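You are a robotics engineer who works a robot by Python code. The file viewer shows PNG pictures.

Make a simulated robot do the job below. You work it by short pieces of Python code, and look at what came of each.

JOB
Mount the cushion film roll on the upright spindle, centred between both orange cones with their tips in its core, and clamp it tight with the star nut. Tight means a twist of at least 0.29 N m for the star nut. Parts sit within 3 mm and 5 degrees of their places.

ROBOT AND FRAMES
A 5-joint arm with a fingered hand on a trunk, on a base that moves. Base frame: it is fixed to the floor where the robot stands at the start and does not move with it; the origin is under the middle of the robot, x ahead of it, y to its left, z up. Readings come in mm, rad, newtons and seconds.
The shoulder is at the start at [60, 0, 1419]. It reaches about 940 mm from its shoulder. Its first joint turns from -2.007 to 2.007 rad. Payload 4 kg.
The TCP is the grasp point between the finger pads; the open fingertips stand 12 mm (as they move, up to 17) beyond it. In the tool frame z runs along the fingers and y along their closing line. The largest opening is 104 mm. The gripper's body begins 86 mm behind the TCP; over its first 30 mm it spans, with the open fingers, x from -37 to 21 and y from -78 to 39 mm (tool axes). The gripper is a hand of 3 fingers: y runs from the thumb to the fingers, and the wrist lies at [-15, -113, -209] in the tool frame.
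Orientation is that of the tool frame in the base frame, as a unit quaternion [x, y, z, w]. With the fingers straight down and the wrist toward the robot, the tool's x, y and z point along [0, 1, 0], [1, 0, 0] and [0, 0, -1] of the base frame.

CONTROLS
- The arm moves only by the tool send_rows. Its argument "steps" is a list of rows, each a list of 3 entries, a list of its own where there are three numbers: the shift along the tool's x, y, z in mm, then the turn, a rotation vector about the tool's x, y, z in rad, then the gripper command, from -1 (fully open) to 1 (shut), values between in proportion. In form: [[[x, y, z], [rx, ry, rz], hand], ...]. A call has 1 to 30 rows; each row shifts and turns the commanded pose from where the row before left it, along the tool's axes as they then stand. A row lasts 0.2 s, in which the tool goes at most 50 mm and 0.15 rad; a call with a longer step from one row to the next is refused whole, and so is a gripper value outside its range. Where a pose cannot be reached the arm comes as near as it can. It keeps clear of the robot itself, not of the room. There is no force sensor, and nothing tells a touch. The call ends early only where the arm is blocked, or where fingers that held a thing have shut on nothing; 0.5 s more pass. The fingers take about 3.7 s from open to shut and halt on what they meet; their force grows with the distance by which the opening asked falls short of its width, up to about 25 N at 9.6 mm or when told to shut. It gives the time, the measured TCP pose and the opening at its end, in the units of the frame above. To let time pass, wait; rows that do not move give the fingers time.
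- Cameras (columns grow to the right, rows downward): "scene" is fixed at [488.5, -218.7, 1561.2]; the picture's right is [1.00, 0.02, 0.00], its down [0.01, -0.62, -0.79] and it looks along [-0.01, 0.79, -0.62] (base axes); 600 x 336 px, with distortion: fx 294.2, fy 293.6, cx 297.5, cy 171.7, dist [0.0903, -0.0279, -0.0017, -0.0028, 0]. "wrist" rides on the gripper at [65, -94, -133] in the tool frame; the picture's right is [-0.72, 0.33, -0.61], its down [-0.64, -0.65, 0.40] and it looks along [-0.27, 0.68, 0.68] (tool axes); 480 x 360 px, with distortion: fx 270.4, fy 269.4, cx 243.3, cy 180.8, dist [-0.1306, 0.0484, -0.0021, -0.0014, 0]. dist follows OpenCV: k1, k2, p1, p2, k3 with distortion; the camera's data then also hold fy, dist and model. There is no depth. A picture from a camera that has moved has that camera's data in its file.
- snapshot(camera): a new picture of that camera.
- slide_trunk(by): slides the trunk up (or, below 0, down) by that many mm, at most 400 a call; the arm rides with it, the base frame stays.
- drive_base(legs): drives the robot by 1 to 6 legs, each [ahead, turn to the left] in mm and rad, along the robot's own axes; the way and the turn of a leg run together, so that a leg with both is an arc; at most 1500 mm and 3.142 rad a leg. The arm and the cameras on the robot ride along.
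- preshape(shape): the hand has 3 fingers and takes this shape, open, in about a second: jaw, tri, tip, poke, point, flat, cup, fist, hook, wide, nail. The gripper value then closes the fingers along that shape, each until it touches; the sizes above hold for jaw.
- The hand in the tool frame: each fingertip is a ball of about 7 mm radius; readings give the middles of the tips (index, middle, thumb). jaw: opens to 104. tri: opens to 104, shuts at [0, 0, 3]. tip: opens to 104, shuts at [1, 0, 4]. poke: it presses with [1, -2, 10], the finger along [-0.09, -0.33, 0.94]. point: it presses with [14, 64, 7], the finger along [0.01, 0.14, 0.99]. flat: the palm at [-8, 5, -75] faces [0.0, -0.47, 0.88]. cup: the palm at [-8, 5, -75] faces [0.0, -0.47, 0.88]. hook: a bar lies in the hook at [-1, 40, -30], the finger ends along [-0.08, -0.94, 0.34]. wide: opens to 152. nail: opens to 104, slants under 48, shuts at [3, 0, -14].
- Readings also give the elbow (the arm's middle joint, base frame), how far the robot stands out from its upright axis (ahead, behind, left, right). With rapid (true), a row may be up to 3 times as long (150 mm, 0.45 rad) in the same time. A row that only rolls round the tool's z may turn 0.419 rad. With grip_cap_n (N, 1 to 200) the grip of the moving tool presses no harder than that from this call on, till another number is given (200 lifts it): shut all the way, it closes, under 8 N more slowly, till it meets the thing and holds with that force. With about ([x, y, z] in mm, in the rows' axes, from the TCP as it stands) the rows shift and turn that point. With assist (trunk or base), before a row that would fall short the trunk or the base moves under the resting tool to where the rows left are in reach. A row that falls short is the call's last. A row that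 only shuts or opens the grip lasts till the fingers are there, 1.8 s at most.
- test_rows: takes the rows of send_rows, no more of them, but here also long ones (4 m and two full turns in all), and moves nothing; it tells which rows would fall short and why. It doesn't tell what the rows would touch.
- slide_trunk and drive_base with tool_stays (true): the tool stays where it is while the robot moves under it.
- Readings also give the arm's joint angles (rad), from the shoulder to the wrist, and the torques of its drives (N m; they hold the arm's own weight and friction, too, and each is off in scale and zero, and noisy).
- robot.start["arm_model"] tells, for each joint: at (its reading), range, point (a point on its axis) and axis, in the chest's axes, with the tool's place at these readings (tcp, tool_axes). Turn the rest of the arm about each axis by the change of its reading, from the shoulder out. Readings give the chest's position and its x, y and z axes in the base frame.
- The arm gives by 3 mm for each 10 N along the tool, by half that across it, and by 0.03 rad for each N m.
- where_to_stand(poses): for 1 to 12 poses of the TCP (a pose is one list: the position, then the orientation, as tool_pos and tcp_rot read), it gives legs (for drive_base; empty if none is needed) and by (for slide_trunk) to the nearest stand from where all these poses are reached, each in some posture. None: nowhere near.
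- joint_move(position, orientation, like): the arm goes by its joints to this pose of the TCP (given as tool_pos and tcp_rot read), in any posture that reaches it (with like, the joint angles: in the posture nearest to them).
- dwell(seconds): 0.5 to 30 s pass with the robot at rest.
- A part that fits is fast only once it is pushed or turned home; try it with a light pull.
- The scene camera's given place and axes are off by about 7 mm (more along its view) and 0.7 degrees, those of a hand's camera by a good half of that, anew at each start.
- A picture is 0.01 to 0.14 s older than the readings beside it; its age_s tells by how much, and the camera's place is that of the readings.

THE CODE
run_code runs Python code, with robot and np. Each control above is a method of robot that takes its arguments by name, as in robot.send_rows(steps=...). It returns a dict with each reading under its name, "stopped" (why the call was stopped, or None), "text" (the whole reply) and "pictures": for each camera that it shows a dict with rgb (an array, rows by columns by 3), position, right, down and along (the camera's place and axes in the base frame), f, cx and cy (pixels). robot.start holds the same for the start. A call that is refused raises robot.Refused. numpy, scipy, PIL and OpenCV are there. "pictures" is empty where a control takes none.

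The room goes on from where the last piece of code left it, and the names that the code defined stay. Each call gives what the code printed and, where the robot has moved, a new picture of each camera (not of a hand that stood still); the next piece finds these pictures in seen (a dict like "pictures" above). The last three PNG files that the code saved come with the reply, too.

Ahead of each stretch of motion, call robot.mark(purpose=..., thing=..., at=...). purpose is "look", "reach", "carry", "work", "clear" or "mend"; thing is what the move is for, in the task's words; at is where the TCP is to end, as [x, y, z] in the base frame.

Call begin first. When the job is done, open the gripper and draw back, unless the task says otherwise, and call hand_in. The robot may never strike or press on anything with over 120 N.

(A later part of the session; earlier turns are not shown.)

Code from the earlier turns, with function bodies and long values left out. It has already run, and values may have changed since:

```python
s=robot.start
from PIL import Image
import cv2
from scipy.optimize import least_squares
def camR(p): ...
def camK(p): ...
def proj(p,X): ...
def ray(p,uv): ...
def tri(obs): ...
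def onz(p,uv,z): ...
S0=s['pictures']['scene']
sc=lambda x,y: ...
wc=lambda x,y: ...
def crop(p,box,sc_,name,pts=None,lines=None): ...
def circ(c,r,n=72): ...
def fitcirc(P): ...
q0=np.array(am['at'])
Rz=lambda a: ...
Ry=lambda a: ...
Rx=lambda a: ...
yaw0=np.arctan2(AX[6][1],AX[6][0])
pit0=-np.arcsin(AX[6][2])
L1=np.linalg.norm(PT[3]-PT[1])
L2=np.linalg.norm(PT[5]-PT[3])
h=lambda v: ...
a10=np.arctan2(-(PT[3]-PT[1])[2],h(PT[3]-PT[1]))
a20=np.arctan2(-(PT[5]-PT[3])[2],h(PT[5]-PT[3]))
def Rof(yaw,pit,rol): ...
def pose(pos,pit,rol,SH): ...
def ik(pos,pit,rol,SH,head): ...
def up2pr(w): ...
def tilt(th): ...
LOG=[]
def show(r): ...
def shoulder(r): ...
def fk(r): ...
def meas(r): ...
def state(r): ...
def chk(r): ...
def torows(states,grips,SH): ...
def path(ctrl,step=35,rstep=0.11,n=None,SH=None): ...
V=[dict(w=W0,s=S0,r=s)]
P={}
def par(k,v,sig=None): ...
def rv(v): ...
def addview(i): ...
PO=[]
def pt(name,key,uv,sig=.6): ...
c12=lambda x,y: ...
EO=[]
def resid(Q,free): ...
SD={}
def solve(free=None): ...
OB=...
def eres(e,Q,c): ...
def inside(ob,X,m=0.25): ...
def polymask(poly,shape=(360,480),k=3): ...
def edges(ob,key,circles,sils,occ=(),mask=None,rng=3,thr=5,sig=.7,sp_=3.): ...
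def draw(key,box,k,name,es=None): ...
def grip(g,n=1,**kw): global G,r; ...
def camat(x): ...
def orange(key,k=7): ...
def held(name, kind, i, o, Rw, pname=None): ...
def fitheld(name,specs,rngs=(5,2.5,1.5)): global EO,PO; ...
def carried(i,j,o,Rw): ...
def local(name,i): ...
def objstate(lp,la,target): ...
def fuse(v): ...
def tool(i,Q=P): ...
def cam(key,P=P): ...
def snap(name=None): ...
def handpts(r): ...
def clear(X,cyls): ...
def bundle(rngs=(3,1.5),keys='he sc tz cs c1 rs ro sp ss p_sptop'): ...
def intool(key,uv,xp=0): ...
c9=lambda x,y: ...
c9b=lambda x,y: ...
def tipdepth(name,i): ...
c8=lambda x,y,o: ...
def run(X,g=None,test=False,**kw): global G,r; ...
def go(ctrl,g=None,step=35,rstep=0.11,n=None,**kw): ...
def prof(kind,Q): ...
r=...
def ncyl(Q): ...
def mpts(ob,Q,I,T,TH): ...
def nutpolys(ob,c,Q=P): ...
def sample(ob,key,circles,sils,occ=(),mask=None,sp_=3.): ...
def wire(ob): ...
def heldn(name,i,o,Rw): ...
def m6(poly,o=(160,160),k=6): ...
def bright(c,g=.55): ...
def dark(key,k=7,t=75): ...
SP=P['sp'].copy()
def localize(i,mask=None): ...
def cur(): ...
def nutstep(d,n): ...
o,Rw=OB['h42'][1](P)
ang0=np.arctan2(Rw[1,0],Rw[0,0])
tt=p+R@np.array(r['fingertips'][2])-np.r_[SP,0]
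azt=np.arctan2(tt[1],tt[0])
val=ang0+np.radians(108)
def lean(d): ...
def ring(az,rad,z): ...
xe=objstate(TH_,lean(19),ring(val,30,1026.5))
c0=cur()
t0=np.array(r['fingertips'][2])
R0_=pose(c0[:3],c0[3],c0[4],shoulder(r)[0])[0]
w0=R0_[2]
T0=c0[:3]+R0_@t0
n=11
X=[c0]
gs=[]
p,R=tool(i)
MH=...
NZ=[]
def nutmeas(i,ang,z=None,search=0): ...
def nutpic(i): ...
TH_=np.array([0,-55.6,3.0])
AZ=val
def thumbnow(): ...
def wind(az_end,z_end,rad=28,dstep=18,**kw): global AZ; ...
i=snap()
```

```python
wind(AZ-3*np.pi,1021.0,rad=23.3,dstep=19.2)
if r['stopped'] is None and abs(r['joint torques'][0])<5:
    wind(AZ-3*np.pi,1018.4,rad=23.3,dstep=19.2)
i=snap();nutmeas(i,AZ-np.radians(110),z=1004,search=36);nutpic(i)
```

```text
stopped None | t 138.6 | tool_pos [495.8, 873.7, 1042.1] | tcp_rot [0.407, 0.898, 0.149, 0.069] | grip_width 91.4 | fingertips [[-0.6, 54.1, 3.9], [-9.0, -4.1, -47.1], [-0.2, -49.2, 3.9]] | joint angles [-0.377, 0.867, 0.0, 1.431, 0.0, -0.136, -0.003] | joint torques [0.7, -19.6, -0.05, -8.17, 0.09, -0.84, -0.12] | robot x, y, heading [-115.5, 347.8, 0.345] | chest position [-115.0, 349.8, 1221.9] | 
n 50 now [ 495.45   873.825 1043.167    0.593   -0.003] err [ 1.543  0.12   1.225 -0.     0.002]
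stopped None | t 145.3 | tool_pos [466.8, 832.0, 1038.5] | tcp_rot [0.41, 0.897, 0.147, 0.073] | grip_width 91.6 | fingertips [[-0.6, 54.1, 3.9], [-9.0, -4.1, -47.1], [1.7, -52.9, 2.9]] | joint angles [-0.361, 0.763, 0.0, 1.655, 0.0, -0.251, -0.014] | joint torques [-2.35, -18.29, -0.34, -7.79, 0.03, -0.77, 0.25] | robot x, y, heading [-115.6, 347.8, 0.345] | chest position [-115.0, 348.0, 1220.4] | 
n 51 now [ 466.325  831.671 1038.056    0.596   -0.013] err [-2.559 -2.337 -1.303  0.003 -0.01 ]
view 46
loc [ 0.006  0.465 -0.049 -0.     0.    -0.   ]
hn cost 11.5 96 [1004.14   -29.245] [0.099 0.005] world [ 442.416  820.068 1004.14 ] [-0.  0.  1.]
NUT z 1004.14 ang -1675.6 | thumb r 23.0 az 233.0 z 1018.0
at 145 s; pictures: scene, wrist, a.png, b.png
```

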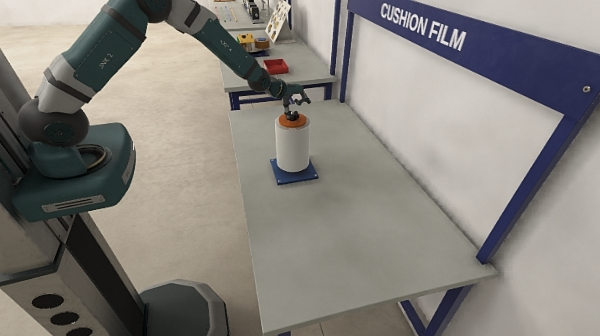

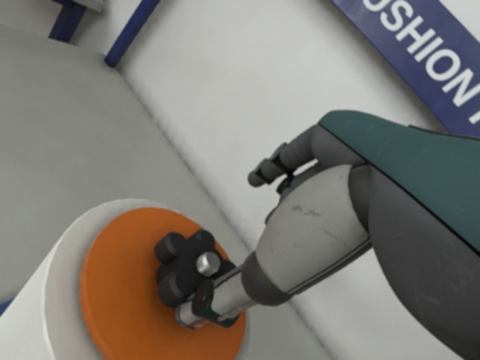

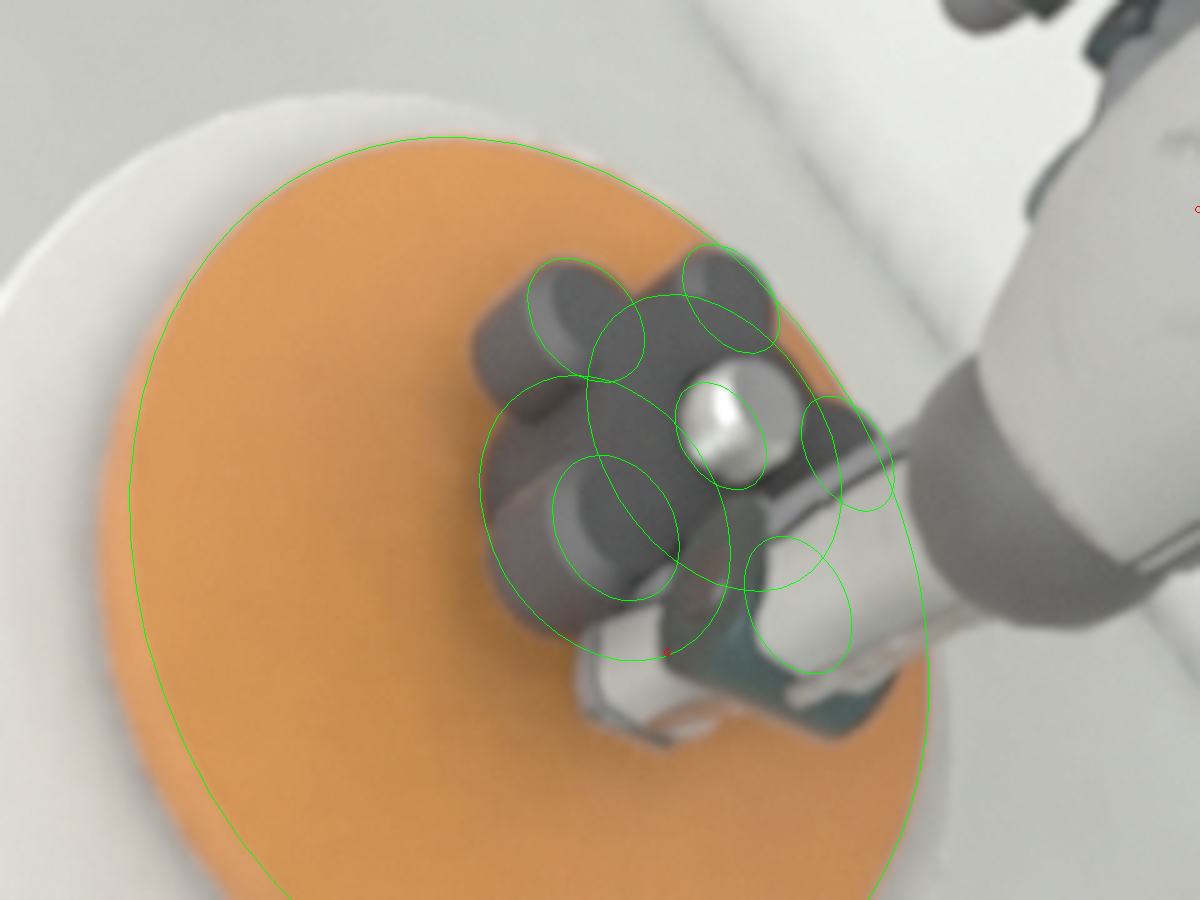

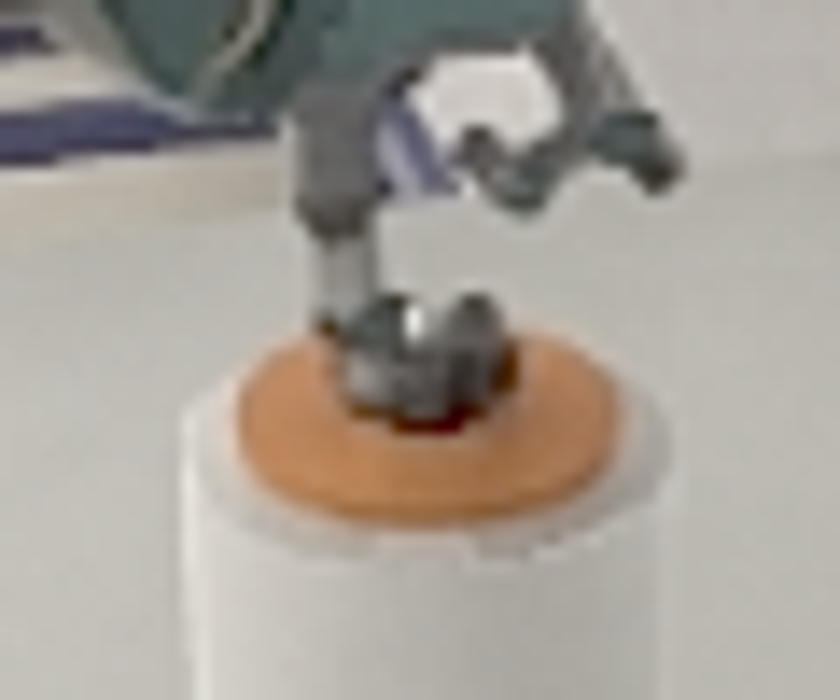

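```python
def geom(r):
    SH,hd=shoulder(r);q=np.array(r['joint angles']);dq=q-q0
    yaw=hd+yaw0-dq[0];a1=a10+dq[1];a2=a20+dq[1]+dq[3];pit=pit0+dq[1]+dq[3]+dq[5];Z=Rz(yaw)
    e=SH+Z@np.array([L1*np.cos(a1),0,-L1*np.sin(a1)]);w=e+Z@np.array([L2*np.cos(a2),0,-L2*np.sin(a2)])
    return a1,a2,pit,q[6],np.array([SH,SH,e,w,w]),np.array([[0,0,-1],Z[:,1],Z[:,1],Z[:,1],Z@Ry(pit)[:,0]])
JI=[0,1,3,5,6]
for k,l in enumerate(LOG): print(k,l['t'],l['grip_width'],np.array(l['joint torques'])[JI],end=' ; ')
FREE=[s]+[LOG[k] for k in (0,1,2,3,4,13,14,15,16,24,25,26,33,34,35,36,38,39,40,46,47)]
def gmodel(x,r):
    a1,a2,p,ro,_,_=geom(r);t6=-x[2]*np.cos(p)+np.sin(p)*(x[3]*np.sin(ro)+x[4]*np.cos(ro));t4=t6-x[1]*np.cos(a2);t2=t4-x[0]*np.cos(a1)
    return np.array([0,t2,t4*x[10],t6*x[11],-np.cos(p)*(x[3]*np.cos(ro)-x[4]*np.sin(ro))])+x[5:10]
SG=np.array([.3,.5,.3,.08,.04])
gf=least_squares(lambda x:np.r_[np.concatenate([(gmodel(x,l)-np.array(l['joint torques'])[JI])/SG for l in FREE]),(x[10:]-1)/.1],[14,8,1,0,0,0,0,0,0,0,1,1]);GX=gf.x
print();print(GX,(gf.fun[:-2].reshape(-1,5)*SG).std(0))
def force(r,pt_=None,verbose=True):
    p,R=meas(r);c=p+R@np.array(r['fingertips'][2]) if pt_ is None else pt_
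    _,_,_,_,O,A=geom(r);J=np.cross(A,(c-O)/1000);dt=(np.array(r['joint torques'])[JI]-gmodel(GX,r))/np.array([1,1,GX[10],GX[11],1])
    Fv=np.linalg.lstsq(J/SG[:,None],dt/SG,rcond=None)[0];d=(c[:2]-SP)/1000;M=-(d[0]*Fv[1]-d[1]*Fv[0])
    if verbose: print('F',Fv,'tool',R.T@Fv,'twist cw %.3f'%M,'r %.1f az %.0f'%(np.hypot(*d)*1000,np.degrees(np.arctan2(d[1],d[0]))%360),'res',(J@Fv-dt)/SG)
    return M
for k in (47,48,49,50,51): force(LOG[k])
for k,h_ in ((19,'h18'),(20,'h19'),(21,'h20')):
    o_,R_=OB[h_][1](P);force(LOG[k],o_+101*R_[:,2])
```

```text
0 10.7 103.6 [ -1.03 -11.39   3.31  -1.04   0.13] ; 1 13.2 103.7 [ -0.14 -14.09   0.86  -1.02   0.04] ; 2 15.8 103.7 [  0.31 -19.15  -5.02  -0.87   0.01] ; 3 18.8 103.7 [ -0.47 -18.19  -5.59  -1.03   0.02] ; 4 20.7 90.8 [  0.12 -20.09  -5.55  -0.99  -0.02] ; 5 22.9 55.0 [  0.23 -19.42  -5.8   -0.87   0.05] ; 6 24.8 54.4 [ -0.45 -21.13  -6.55  -1.25   0.08] ; 7 27.8 54.4 [ -0.47 -16.65  -7.01  -1.38   0.09] ; 8 29.3 54.7 [ -0.6  -15.43  -7.73  -1.2    0.12] ; 9 31.0 54.7 [  0.06 -17.38  -8.32  -1.44   0.12] ; 10 32.5 54.7 [ -0.22 -18.09  -7.78  -1.41   0.08] ; 11 34.6 54.7 [ -0.49 -18.75  -7.28  -1.43   0.04] ; 12 38.1 54.5 [  0.25 -20.08  -5.05  -1.13   0.03] ; 13 39.0 146.0 [ -0.25 -19.29  -4.69  -0.94  -0.03] ; 14 43.4 151.9 [ -0.32 -22.87  -9.36  -0.61   0.04] ; 15 46.1 61.1 [ -0.02 -19.96  -7.98  -0.75   0.1 ] ; 16 47.9 61.1 [ -0.29 -20.06  -6.88  -0.94   0.02] ; 17 50.0 26.8 [  0.01 -19.42  -6.28  -0.52   0.05] ; 18 51.7 26.8 [  0.01 -32.21 -16.55  -4.92   0.32] ; 19 56.8 27.4 [ -0.23 -25.43 -18.94  -5.6    0.3 ] ; 20 60.7 27.3 [ -0.32 -24.32 -19.85  -5.61   0.33] ; 21 64.0 27.4 [  0.05 -26.43 -14.57  -5.74   0.36] ; 22 66.7 26.9 [ -0.01 -26.27 -11.57  -4.93   0.28] ; 23 67.2 26.9 [ -0.88 -23.5   -9.6   -3.82   0.26] ;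 24 69.2 46.8 [ -0.33 -17.12  -5.19  -1.     0.09] ; 25 74.2 94.0 [  0.04 -14.8   -0.79  -1.14  -0.01] ; 26 76.1 85.2 [ -0.22 -15.94  -0.13  -0.95   0.1 ] ; 27 78.2 55.6 [ -0.06 -14.79  -0.26  -0.8    0.07] ; 28 80.2 54.7 [ -0.13 -15.47  -1.09  -1.48  -0.1 ] ; 29 86.2 54.8 [ -0.62 -17.14  -3.81  -1.47   0.04] ; 30 88.4 54.7 [ -0.34 -18.27  -6.02  -1.42   0.02] ; 31 90.3 54.0 [ -0.07 -20.22  -5.37  -1.58   0.06] ; 32 92.2 84.2 [  1.92 -20.43  -5.74  -1.64   0.02] ; 33 93.2 151.6 [ -0.45 -18.06  -4.75  -1.03  -0.06] ; 34 97.8 97.4 [ -0.28 -18.03  -5.49  -0.54   0.01] ; 35 98.8 97.3 [ -0.29 -18.13  -5.29  -0.61   0.06] ; 36 103.7 53.4 [ -0.29 -18.36  -4.83  -0.7    0.09] ; 37 105.4 29.8 [ -0.26 -18.99  -4.45  -0.54   0.04] ; 38 107.3 27.4 [ -0.08 -18.39  -5.22  -0.56   0.06] ; 39 111.9 27.3 [ -0.5  -18.42  -8.45  -0.72   0.08] ; 40 113.6 27.3 [ -0.22 -18.17  -9.08  -0.6    0.06] ; 41 115.0 29.0 [ -0.33 -18.04  -8.25  -0.39   0.02] ; 42 116.1 30.0 [ -0.77 -18.28  -7.82  -0.53   0.06] ; 43 116.9 28.1 [ -0.89 -17.65  -7.7   -0.49   0.06] ; 44 117.7 26.4 [ -0.38 -19.09  -8.58  -0.75   0.05] ; 45 118.8 27.9 [ -1.3  -16.8   -6.56   0.     0.08] ; 46 120.3 47.8 [ -0.11 -18.79  -8.34  -0.66   0.05] ; 47 122.8 93.2 [  0.04 -18.5   -8.07  -0.85   0.09] ; 48 127.6 97.0 [ -1.49 -18.74  -8.61  -1.31   0.23] ; 49 132.3 94.3 [ -1.87 -18.29  -8.08  -0.82   0.23] ; 50 138.6 91.4 [  0.7  -19.6   -8.17  -0.84  -0.12] ; 51 145.3 91.6 [ -2.35 -18.29  -7.79  -0.77   0.25] ; 
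[15.769  7.422  1.144 -0.102 -0.049 -0.228 -0.141 -1.02   0.126 -0.009  1.094  1.03 ] [0.261 0.35  0.252 0.065 0.029]
F [-0.113 -0.274  0.192] tool [-0.138 -0.187 -0.266] twist cw -0.001 r 28.8 az 242 res [-0.609 -0.054 -0.076 -0.013 -0.64 ]
F [ 0.646  3.004 -0.646] tool [1.857 2.111 1.398] twist cw 0.054 r 31.5 az 224 res [ 0.342  0.401 -1.045  0.612  0.349]
F [-1.306  1.821 -0.662] tool [ 2.236 -0.034  0.678] twist cw 0.049 r 23.1 az 236 res [ 0.634 -0.028  0.319 -0.119  0.658]
F [ 1.553 -0.953 -1.269] tool [-1.737  0.098  1.38 ] twist cw 0.055 r 30.6 az 50 res [ 1.013  0.34  -0.5    0.348  1.205]
F [-1.97   2.069 -0.586] tool [ 2.859 -0.313  0.481] twist cw 0.066 r 23.5 az 234 res [0.873 0.085 0.144 0.009 0.974]
F [ 1.952  0.515 16.177] tool [ -0.213   9.461 -13.275] twist cw -0.563 r 292.9 az 302 res [ 0.201  0.277 -1.437  0.738  0.206]
F [ 1.453  1.425 16.389] tool [ -0.025   9.577 -13.455] twist cw -0.004 r 3.3 az 12 res [ 0.109  0.297 -0.914  0.434  0.105]
F [ 1.438  1.294 16.297] tool [  0.128  10.004 -13.009] twist cw -0.005 r 4.4 az 255 res [-0.935 -1.528 -1.362  1.165 -0.892]
at 145 s; pictures: none, as the robot has not moved
```

```python
zz=1018.2
for d in (180,90,60,60,60,60,60,60):
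    zz-=1.75*d/360*.7;wind(AZ-np.radians(d),zz,rad=23.3);M=force(r)
    if M>0.11 or r['stopped']: break
i=snap();nutmeas(i,AZ-np.radians(105),z=1002.2,search=36);nutpic(i)
```

```text
stopped None | t 148.1 | tool_pos [481.3, 867.1, 1038.4] | tcp_rot [0.403, 0.903, 0.136, 0.064] | grip_width 98.7 | fingertips [[-0.6, 54.1, 3.9], [-9.0, -4.1, -47.1], [11.2, -74.1, -5.1]] | joint angles [-0.38, 0.859, 0.0, 1.454, 0.0, -0.115, -0.007] | joint torques [3.73, -24.26, 0.0, -23.53, 0.02, -7.36, 0.07] | robot x, y, heading [-115.7, 347.7, 0.347] | chest position [-119.0, 346.1, 1221.4] | 
n 52 now [ 481.133  866.504 1037.518    0.625   -0.007] err [-12.497  -7.595  -0.872   0.029   0.006]
F [31.368 21.066 -4.396] tool [-5.208 34.416 15.344] twist cw 0.693 r 23.5 az 162 res [ 1.11  -0.749  1.992 -0.789  1.106]
view 47
loc [ 0.085  0.697  0.5   -0.    -0.    -0.   ]
hn cost 8.7 41 [1003.326  -31.624] [0.186 0.007] world [ 442.416  820.068 1003.326] [ 0. -0.  1.]
NUT z 1003.33 ang -1811.9 | thumb r 23.9 az 161.2 z 1021.1
at 148 s; pictures: scene, wrist, a.png, b.png
```

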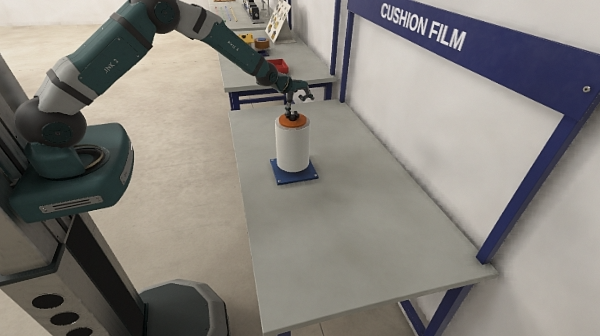

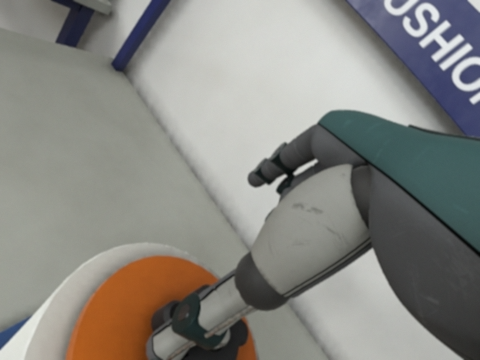

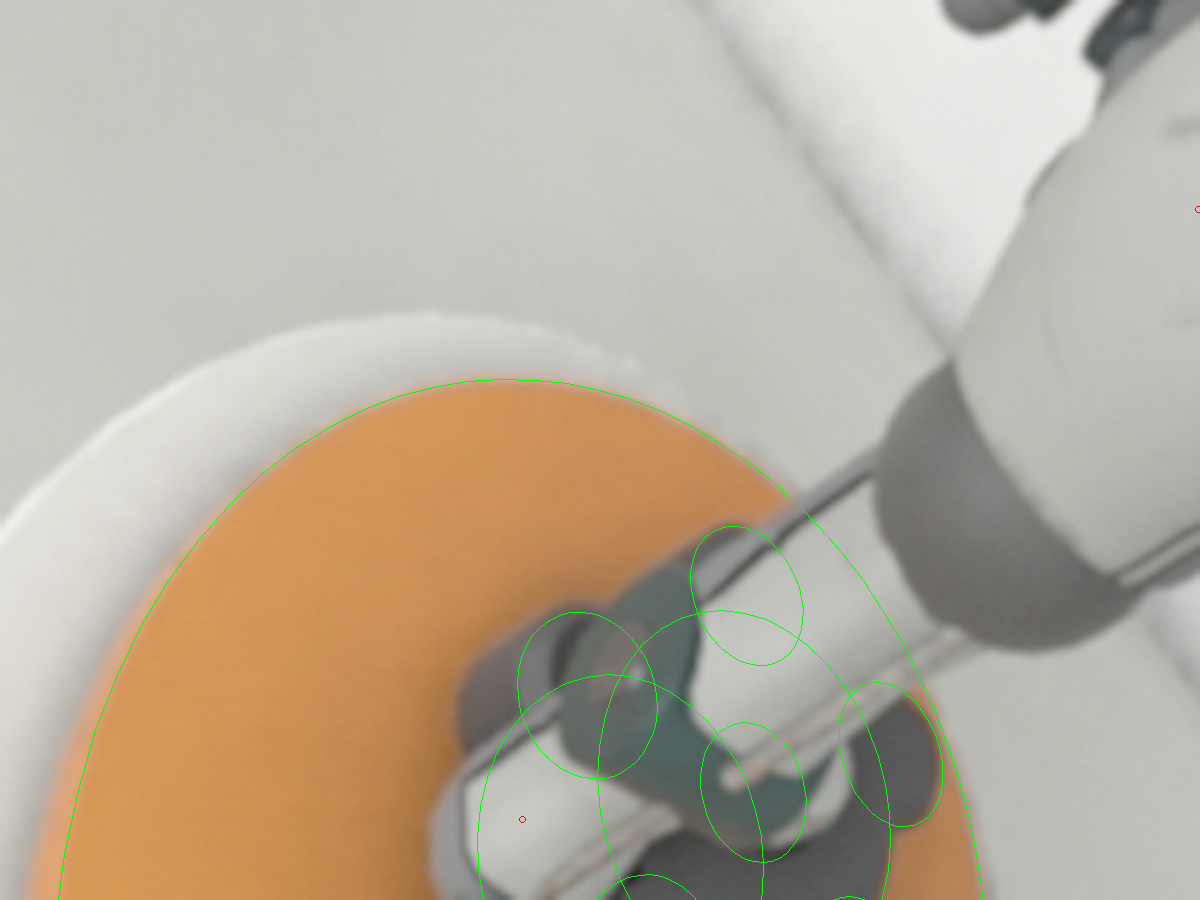

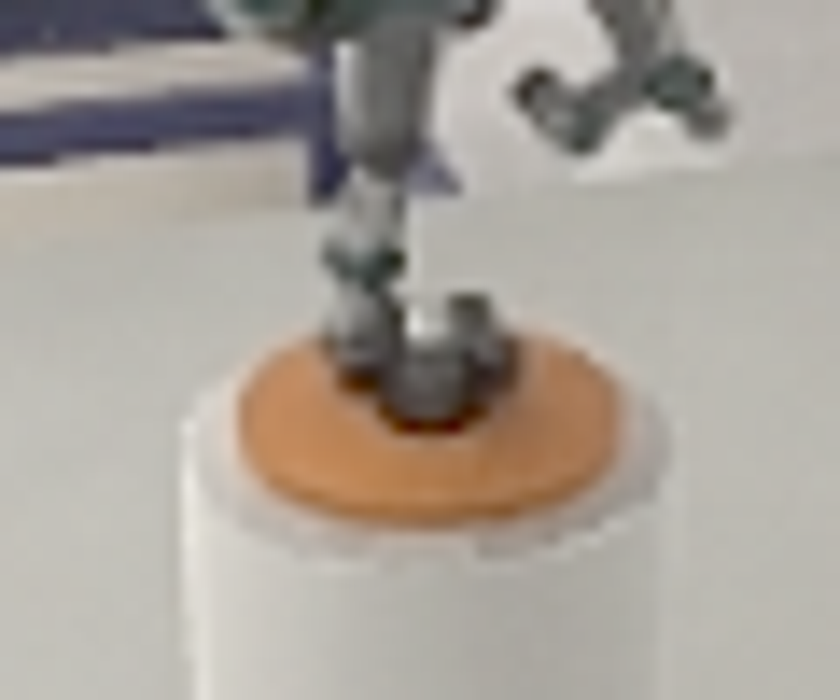

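```python
xc=objstate(TH_,tool(46)[1][2],ring(AZ,23.3,zz));xv=objstate(TH_,tool(46)[1][2],ring(np.radians(163),27,1020));print(xc,xv)
robot.mark(purpose='clear',thing='star nut',at=[400,770,1080])
run(np.array([xc+(xv-xc)*u for u in (0,.12,.32,.52,.65)]));force(r)
# same nut model on the bench, height left free: gives the model's offset
par('nuz',0.);OB['nu']=('nut',lambda Q:(np.r_[Q['nu'][:2],Q['tz']+Q['nuz']],Rz(Q['nu'][2])))
Psave={k:v.copy() for k,v in P.items()}
bundle((2,1.5),'he v32 v33 tz sp ns nu nuz upz lowz ss p_nut')
Pnew={k:v.copy() for k,v in P.items()};P.update(Psave)
```

```text
[ 493.694  874.028 1038.39     0.596   -0.014] [ 454.102  863.471 1040.802    0.596   -0.014]
stopped None | t 149.4 | tool_pos [463.0, 861.2, 1038.8] | tcp_rot [0.405, 0.901, 0.143, 0.059] | grip_width 94.1 | fingertips [[-0.6, 54.1, 3.9], [-9.0, -4.1, -47.1], [2.9, -57.2, 1.4]] | joint angles [-0.391, 0.808, 0.0, 1.552, 0.0, -0.171, 0.01] | joint torques [8.11, -22.83, -0.14, -16.81, 0.03, -4.57, -0.74] | robot x, y, heading [-115.5, 347.8, 0.345] | chest position [-116.3, 349.2, 1220.6] | 
n 53 now [ 463.454  861.486 1038.434    0.616    0.011] err [-4.505 -5.68  -1.523  0.02   0.024]
F [23.221  4.484 -1.107] tool [-12.101  19.05    7.155] twist cw 0.272 r 23.1 az 161 res [ 0.497  0.244 -0.377  0.26   0.537]
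328.30017749635476 3252
300.13899192109113 3232
he [ 0.906  2.985  3.808 -0.003 -0.008 -0.004] [0.301 0.328 0.555 0.001 0.001 0.001]
v32 [-0.444 -0.188 -0.01  -0.     0.    -0.   ] [0.338 0.311 0.404 0.001 0.001 0.001]
v33 [-0.325 -0.126 -0.67   0.     0.     0.   ] [0.339 0.315 0.354 0.001 0.001 0.001]
tz [751.018] [0.406]
sp [442.445 820.068] [0.597 0.365]
ns [18.124 20.217 20.019  7.59   9.063  6.5  ] [0.158 0.322 0.136 0.1   0.297 1.   ]
nu [498.504 235.981   1.627] [0.591 0.354 0.003]
nuz [1.227] [0.477]
upz [1002.017] [0.467]
lowz [784.041] [0.618]
ss [ 30.078  31.231   7.879 240.99    5.835 281.585  10.   ] [ 0.187  0.614  0.035 10.     0.074  0.735  3.   ]
p_nut [497.687 235.794 775.004] [0.989 0.717 1.01 ]
at 149 s; pictures: scene, wrist
```

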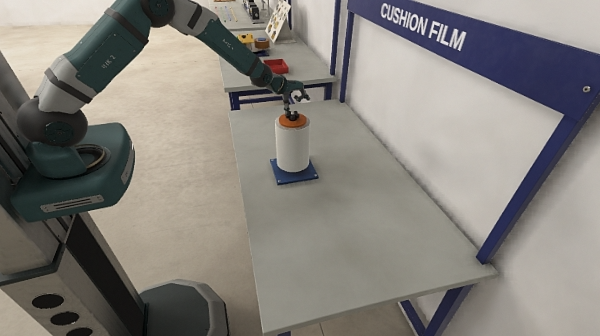

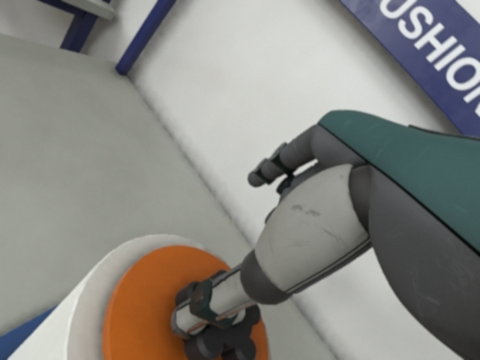

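```python
x0=xc+(xv-xc)*.65;w_=tool(46)[1][2]
x1=objstate(TH_,w_,ring(np.radians(172),33,1021));x2=objstate(TH_,w_,ring(np.radians(175),40,1062))
xm=np.r_[ring(np.radians(226),185,1075),0.5,0];xe=np.r_[ring(np.radians(232),215,985),0.43,0]
X=path([x0,x1,x2,xm,xe],step=16,SH=shoulder(r)[0]);print(len(X))
SH=shoulder(r)[0]
for x in X[:7]:
    t=x[:3]+pose(x[:3],x[3],x[4],SH)[0]@TH_-np.r_[SP,0];print(np.hypot(*t[:2]).round(1),(np.degrees(np.arctan2(t[1],t[0]))%360).round(),t[2].round(1))
cl=clear(X[4:],{'sp':(*SP,6,1033),'nut':(*SP,28,1026),'roll':(*SP,70.5,994),'fl':(*SP,55,1002.5)});print(cl)
if min(v[0] for v in cl.values())>2 and len(X)<=31:
    robot.mark(purpose='clear',thing='star nut',at=[float(v) for v in xe[:3].round()])
    run(X);i=snap('b.png');addview(i);u=proj(cam(('w',i)),np.r_[SP,1005])[0].astype(int);print(u)
    crop(cam(('w',i)),(u[0]-55,u[1]-55,u[0]+55,u[1]+55),10,'a.png');
```

```text
24
17.2 136.0 1019.2
20.0 149.0 1019.9
27.2 165.0 1023.8
35.2 173.0 1036.3
40.8 180.0 1049.2
51.5 193.0 1054.1
64.3 202.0 1056.1
{'sp': (32.9, 0, 12), 'nut': (20.1, 0, 12), 'roll': (47.2, 0, 12), 'fl': (38.7, 0, 12)}
stopped None | t 154.4 | tool_pos [310.9, 652.3, 983.3] | tcp_rot [0.448, 0.86, 0.221, 0.107] | grip_width 94.1 | fingertips [[-0.6, 54.1, 3.9], [-9.0, -4.1, -47.1], [-1.3, -55.1, 3.2]] | joint angles [-0.278, 0.646, 0.0, 2.513, 0.0, -1.159, 0.014] | joint torques [-0.03, -12.64, 0.21, -3.0, 0.03, -0.86, 0.06] | robot x, y, heading [-115.6, 347.8, 0.345] | chest position [-113.7, 350.3, 1221.0] | 
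n 54 now [311.407 652.59  983.753   0.429   0.015] err [ 1.359  1.945 -1.247 -0.001  0.015]
view 48
[212 102]
at 154 s; pictures: scene, wrist, b.png, a.png
```

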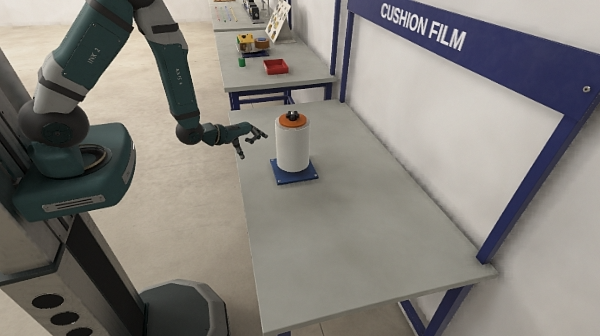

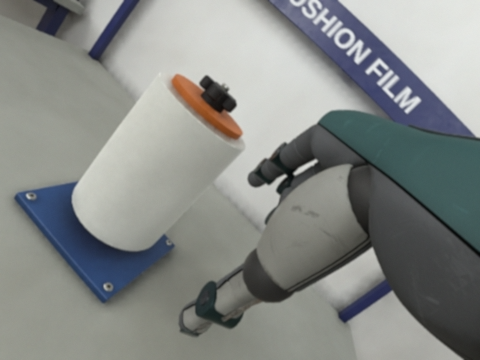

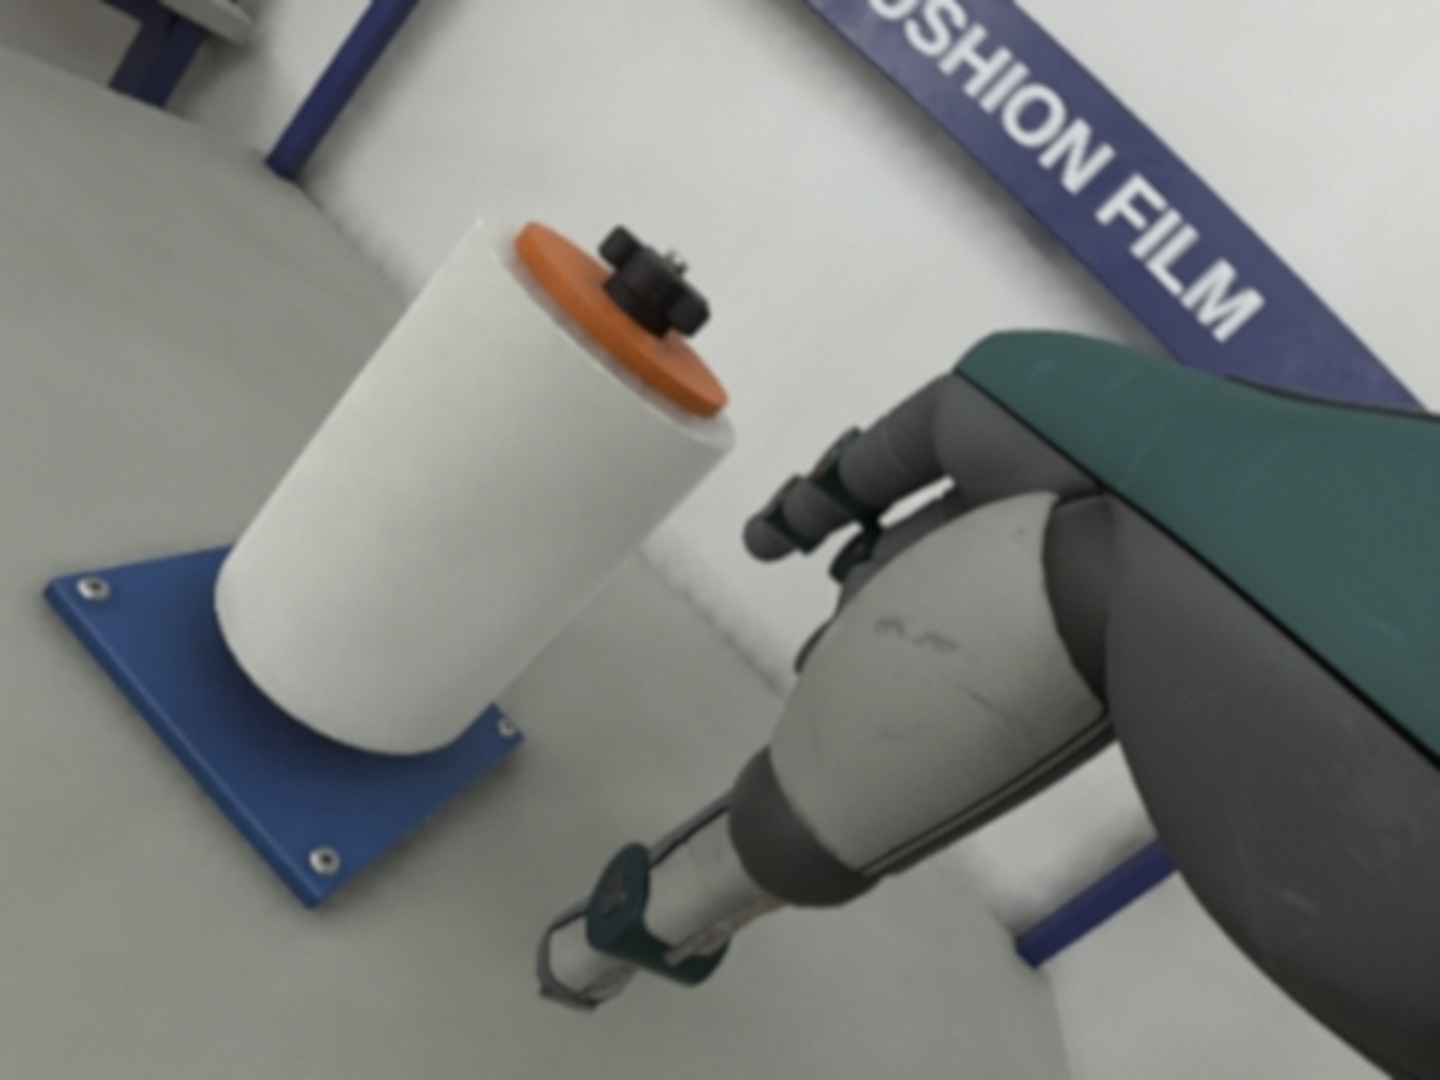

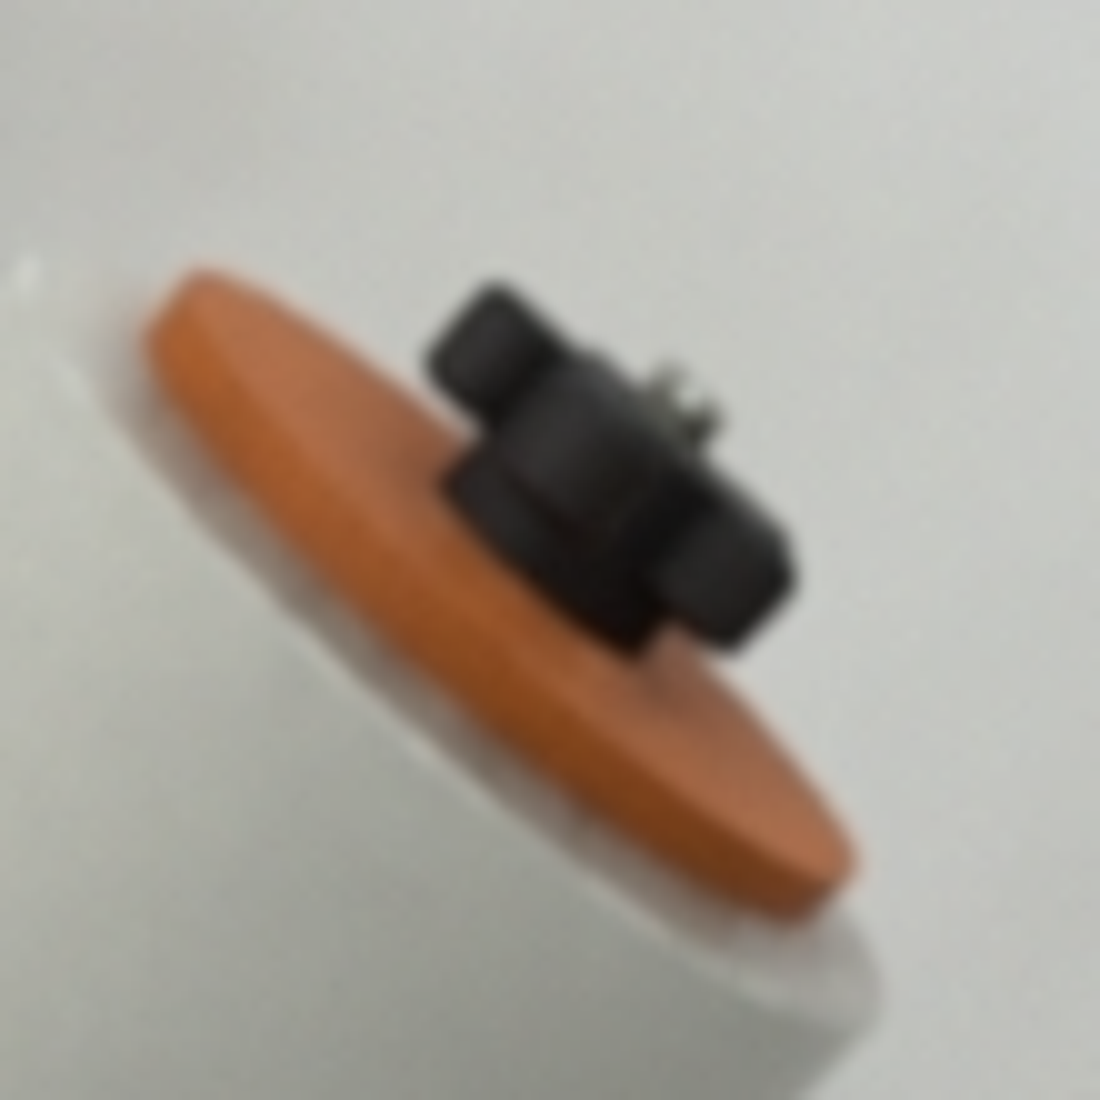

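```python
k=('w',48);Ps={a:b.copy() for a,b in P.items()};e0,p0=EO[:],PO[:];PO[:]=[]
pt('p_boltFL',k,wc(324,859));pt('p_boltFR',k,wc(507,725))
P['hn']=np.array([1003.5,np.radians(-1739.9)])
for rng in (3,1.5):
    EO[:]=[edges('up',k,[-1,2],[],('sp',),dark(k),rng=rng,sig=.4),edges('rm',k,[1],[1],(),MH,rng=rng)];solve(['v48','rolz'])
print('view',P['v48'],'roll bottom',P['rolz'])
for rng in (3,2,1.5):
    EO[:]=[edges('hn',k,[],[],rng=rng)];solve(['hn','ns'])
print('nut bottom',P['hn'][0],SD['hn'],'angle',np.degrees(P['hn'][1]),'shape',P['ns'],'flange top',P['upz'])
crop(cam(k),(165,62,255,145),12,'a.png',lines=wire('up')[:2]+[circ(np.r_[SP,P['upz']],P['ns'][0])]+wire('rm')[1:2])
draw(k,(185,62,250,125),15,'b.png')
EO[:]=e0;PO[:]=p0
held('hr48','roll',48,np.r_[SP,790],np.eye(3));fitheld('hr48',[(k,[1,2],[1],('up',),MH|orange(k,5))],rngs=(3,2,1.5));print(SP)
crop(cam(('s',48)),(252,95,332,190),11,'c.png');
```

```text
view [-0.185 -0.147  0.801 -0.     0.001  0.   ] roll bottom [790.269]
nut bottom 1002.9226767183502 [0.239 0.04 ] angle -1747.2294988558301 shape [16.438 22.576 18.825  8.663  9.581  6.5  ] flange top [1002.027]
hr48 cost 10.7 172 [ 58.554  85.452 267.716  -0.013   0.013] [0.186 0.269 0.333 0.002 0.002] world [441.579 819.176 790.368] [0.013 0.013 1.   ]
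[442.416 820.068]
at 154 s; pictures: a.png, b.png, c.png
```

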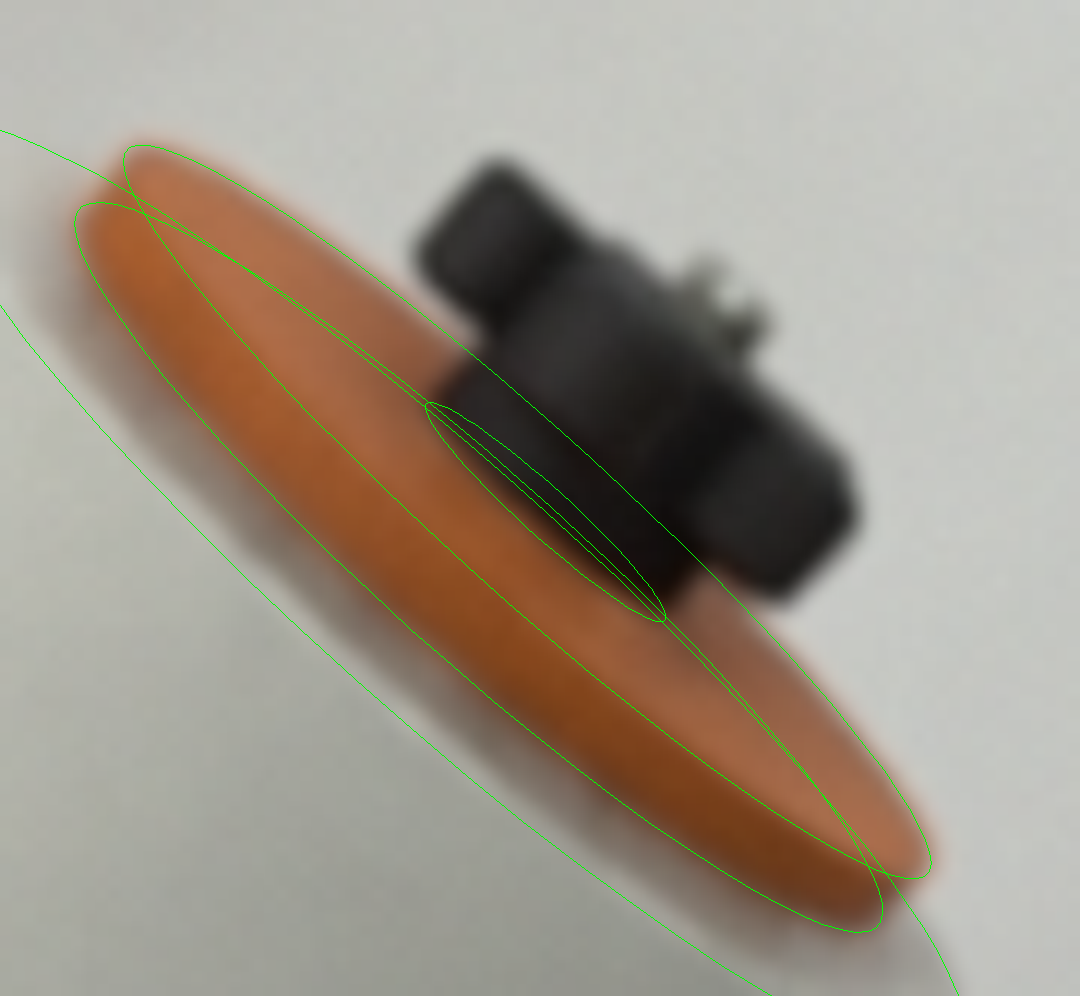

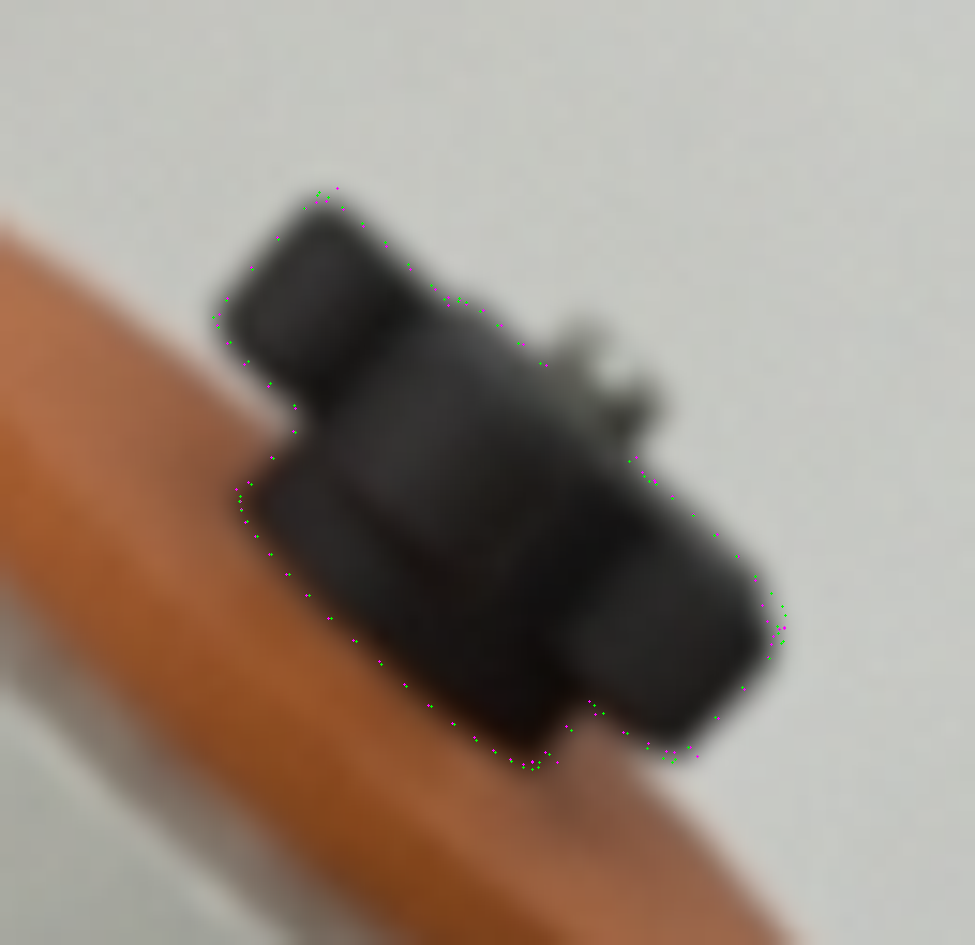

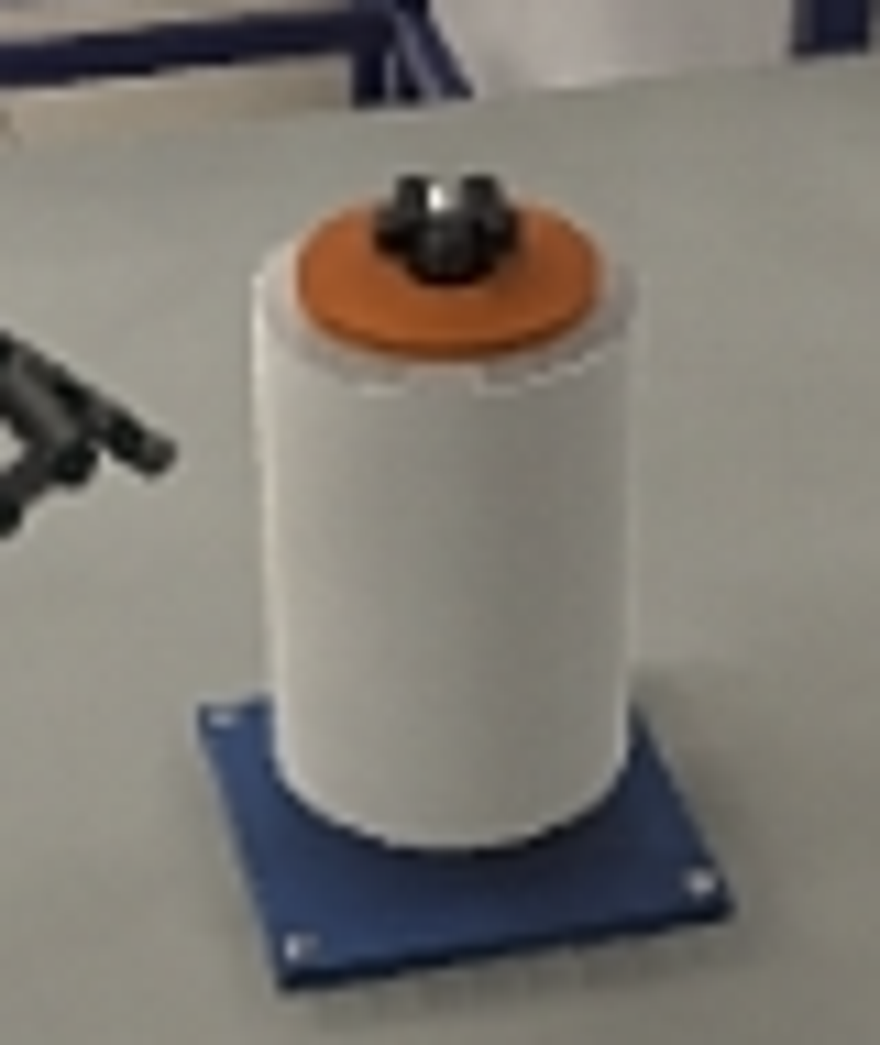

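```python
P['ns']=Ps['ns'].copy();P['ns'][0]=16.8;P['ns'][1]=22.3;P['hn']=np.array([1003,np.radians(-1739.9)])
fitheld('hn',[(('w',48),[],[]),(('s',48),[],[])],rngs=(2,1.5));print('angle now',np.degrees(P['hn'][1]),'under load -1739.9')
for kk in (48,49,50,51,52,53):
    l=LOG[kk];p,R=meas(l);c=p+R@np.array(l['fingertips'][2]);_,_,_,_,O,A=geom(l);J=np.c_[np.cross(A,(c-O)/1000),A[:,2]]
    dt=(np.array(l['joint torques'])[JI]-gmodel(GX,l))/np.array([1,1,GX[10],GX[11],1]);w4=np.linalg.lstsq(J/SG[:,None],dt/SG,rcond=None)[0];d=(c[:2]-SP)/1000
    Mc=force(l,verbose=False);print(kk,w4,'at tip centre %.2f'%Mc,'with own torsion %.2f'%(-(d[0]*w4[1]-d[1]*w4[0])-w4[3]),'if all at hub r=15: %.2f'%(Mc*.015/np.hypot(*d)))
a,b=V[47]['s']['rgb'],V[48]['s']['rgb'];Image.fromarray(np.hstack([V[46]['s']['rgb'][102:135,272:314],a[102:135,272:314],b[102:135,272:314]])).resize((1512,396),Image.BICUBIC).save('a.png')
d=np.abs(V[48]['s']['rgb'].astype(int)-S0['rgb']).max(2).clip(0,64)*3.9;Image.fromarray(d.astype(np.uint8)).resize((1200,672)).save('b.png')
```

```text
hn cost 11.1 106 [1003.135  -30.493] [0.14 0.03] world [ 442.416  820.068 1003.135] [-0.  0.  1.]
angle now -1747.1008234855622 under load -1739.9
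48 [ 0.571  3.068 -0.612  0.04 ] at tip centre 0.05 with own torsion 0.02 if all at hub r=15: 0.03
49 [-1.441  1.939 -0.601  0.075] at tip centre 0.05 with own torsion -0.02 if all at hub r=15: 0.03
50 [ 1.363 -0.78  -1.189  0.124] at tip centre 0.06 with own torsion -0.08 if all at hub r=15: 0.03
51 [-2.159  2.223 -0.488  0.104] at tip centre 0.07 with own torsion -0.03 if all at hub r=15: 0.04
52 [31.136 21.272 -4.239  0.127] at tip centre 0.69 with own torsion 0.57 if all at hub r=15: 0.44
53 [23.114  4.572 -1.049  0.058] at tip centre 0.27 with own torsion 0.22 if all at hub r=15: 0.18
at 154 s; pictures: a.png, b.png
```

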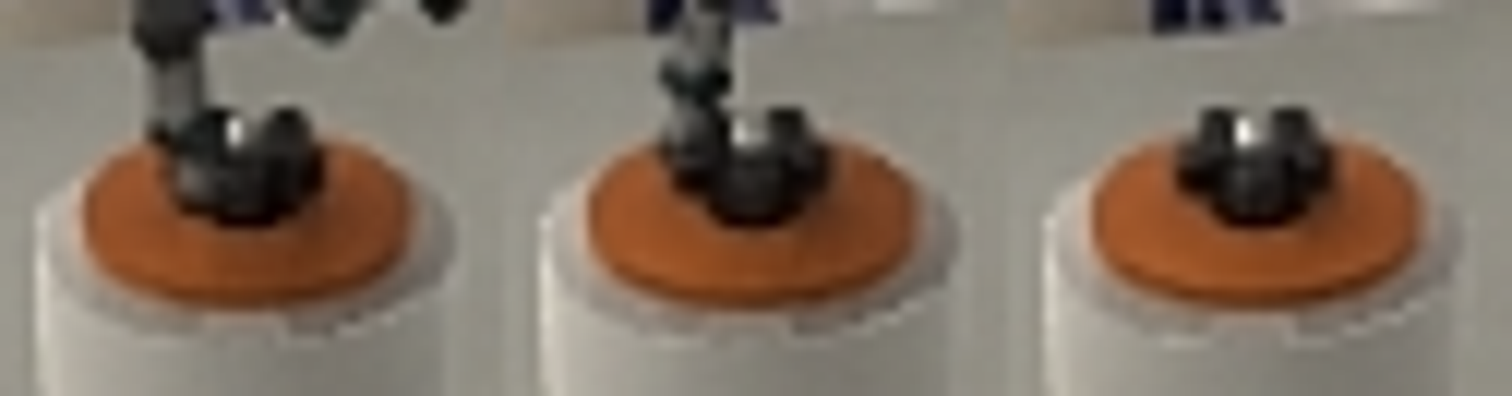

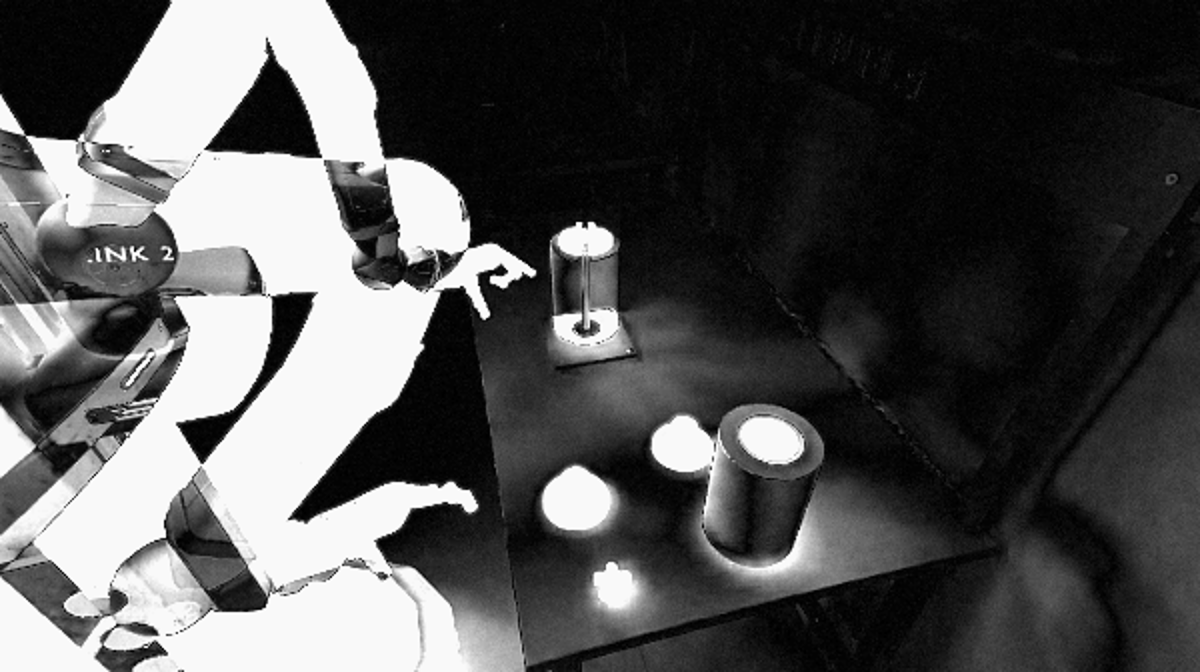

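Request:
hand_in()

```text
Handed in.
```

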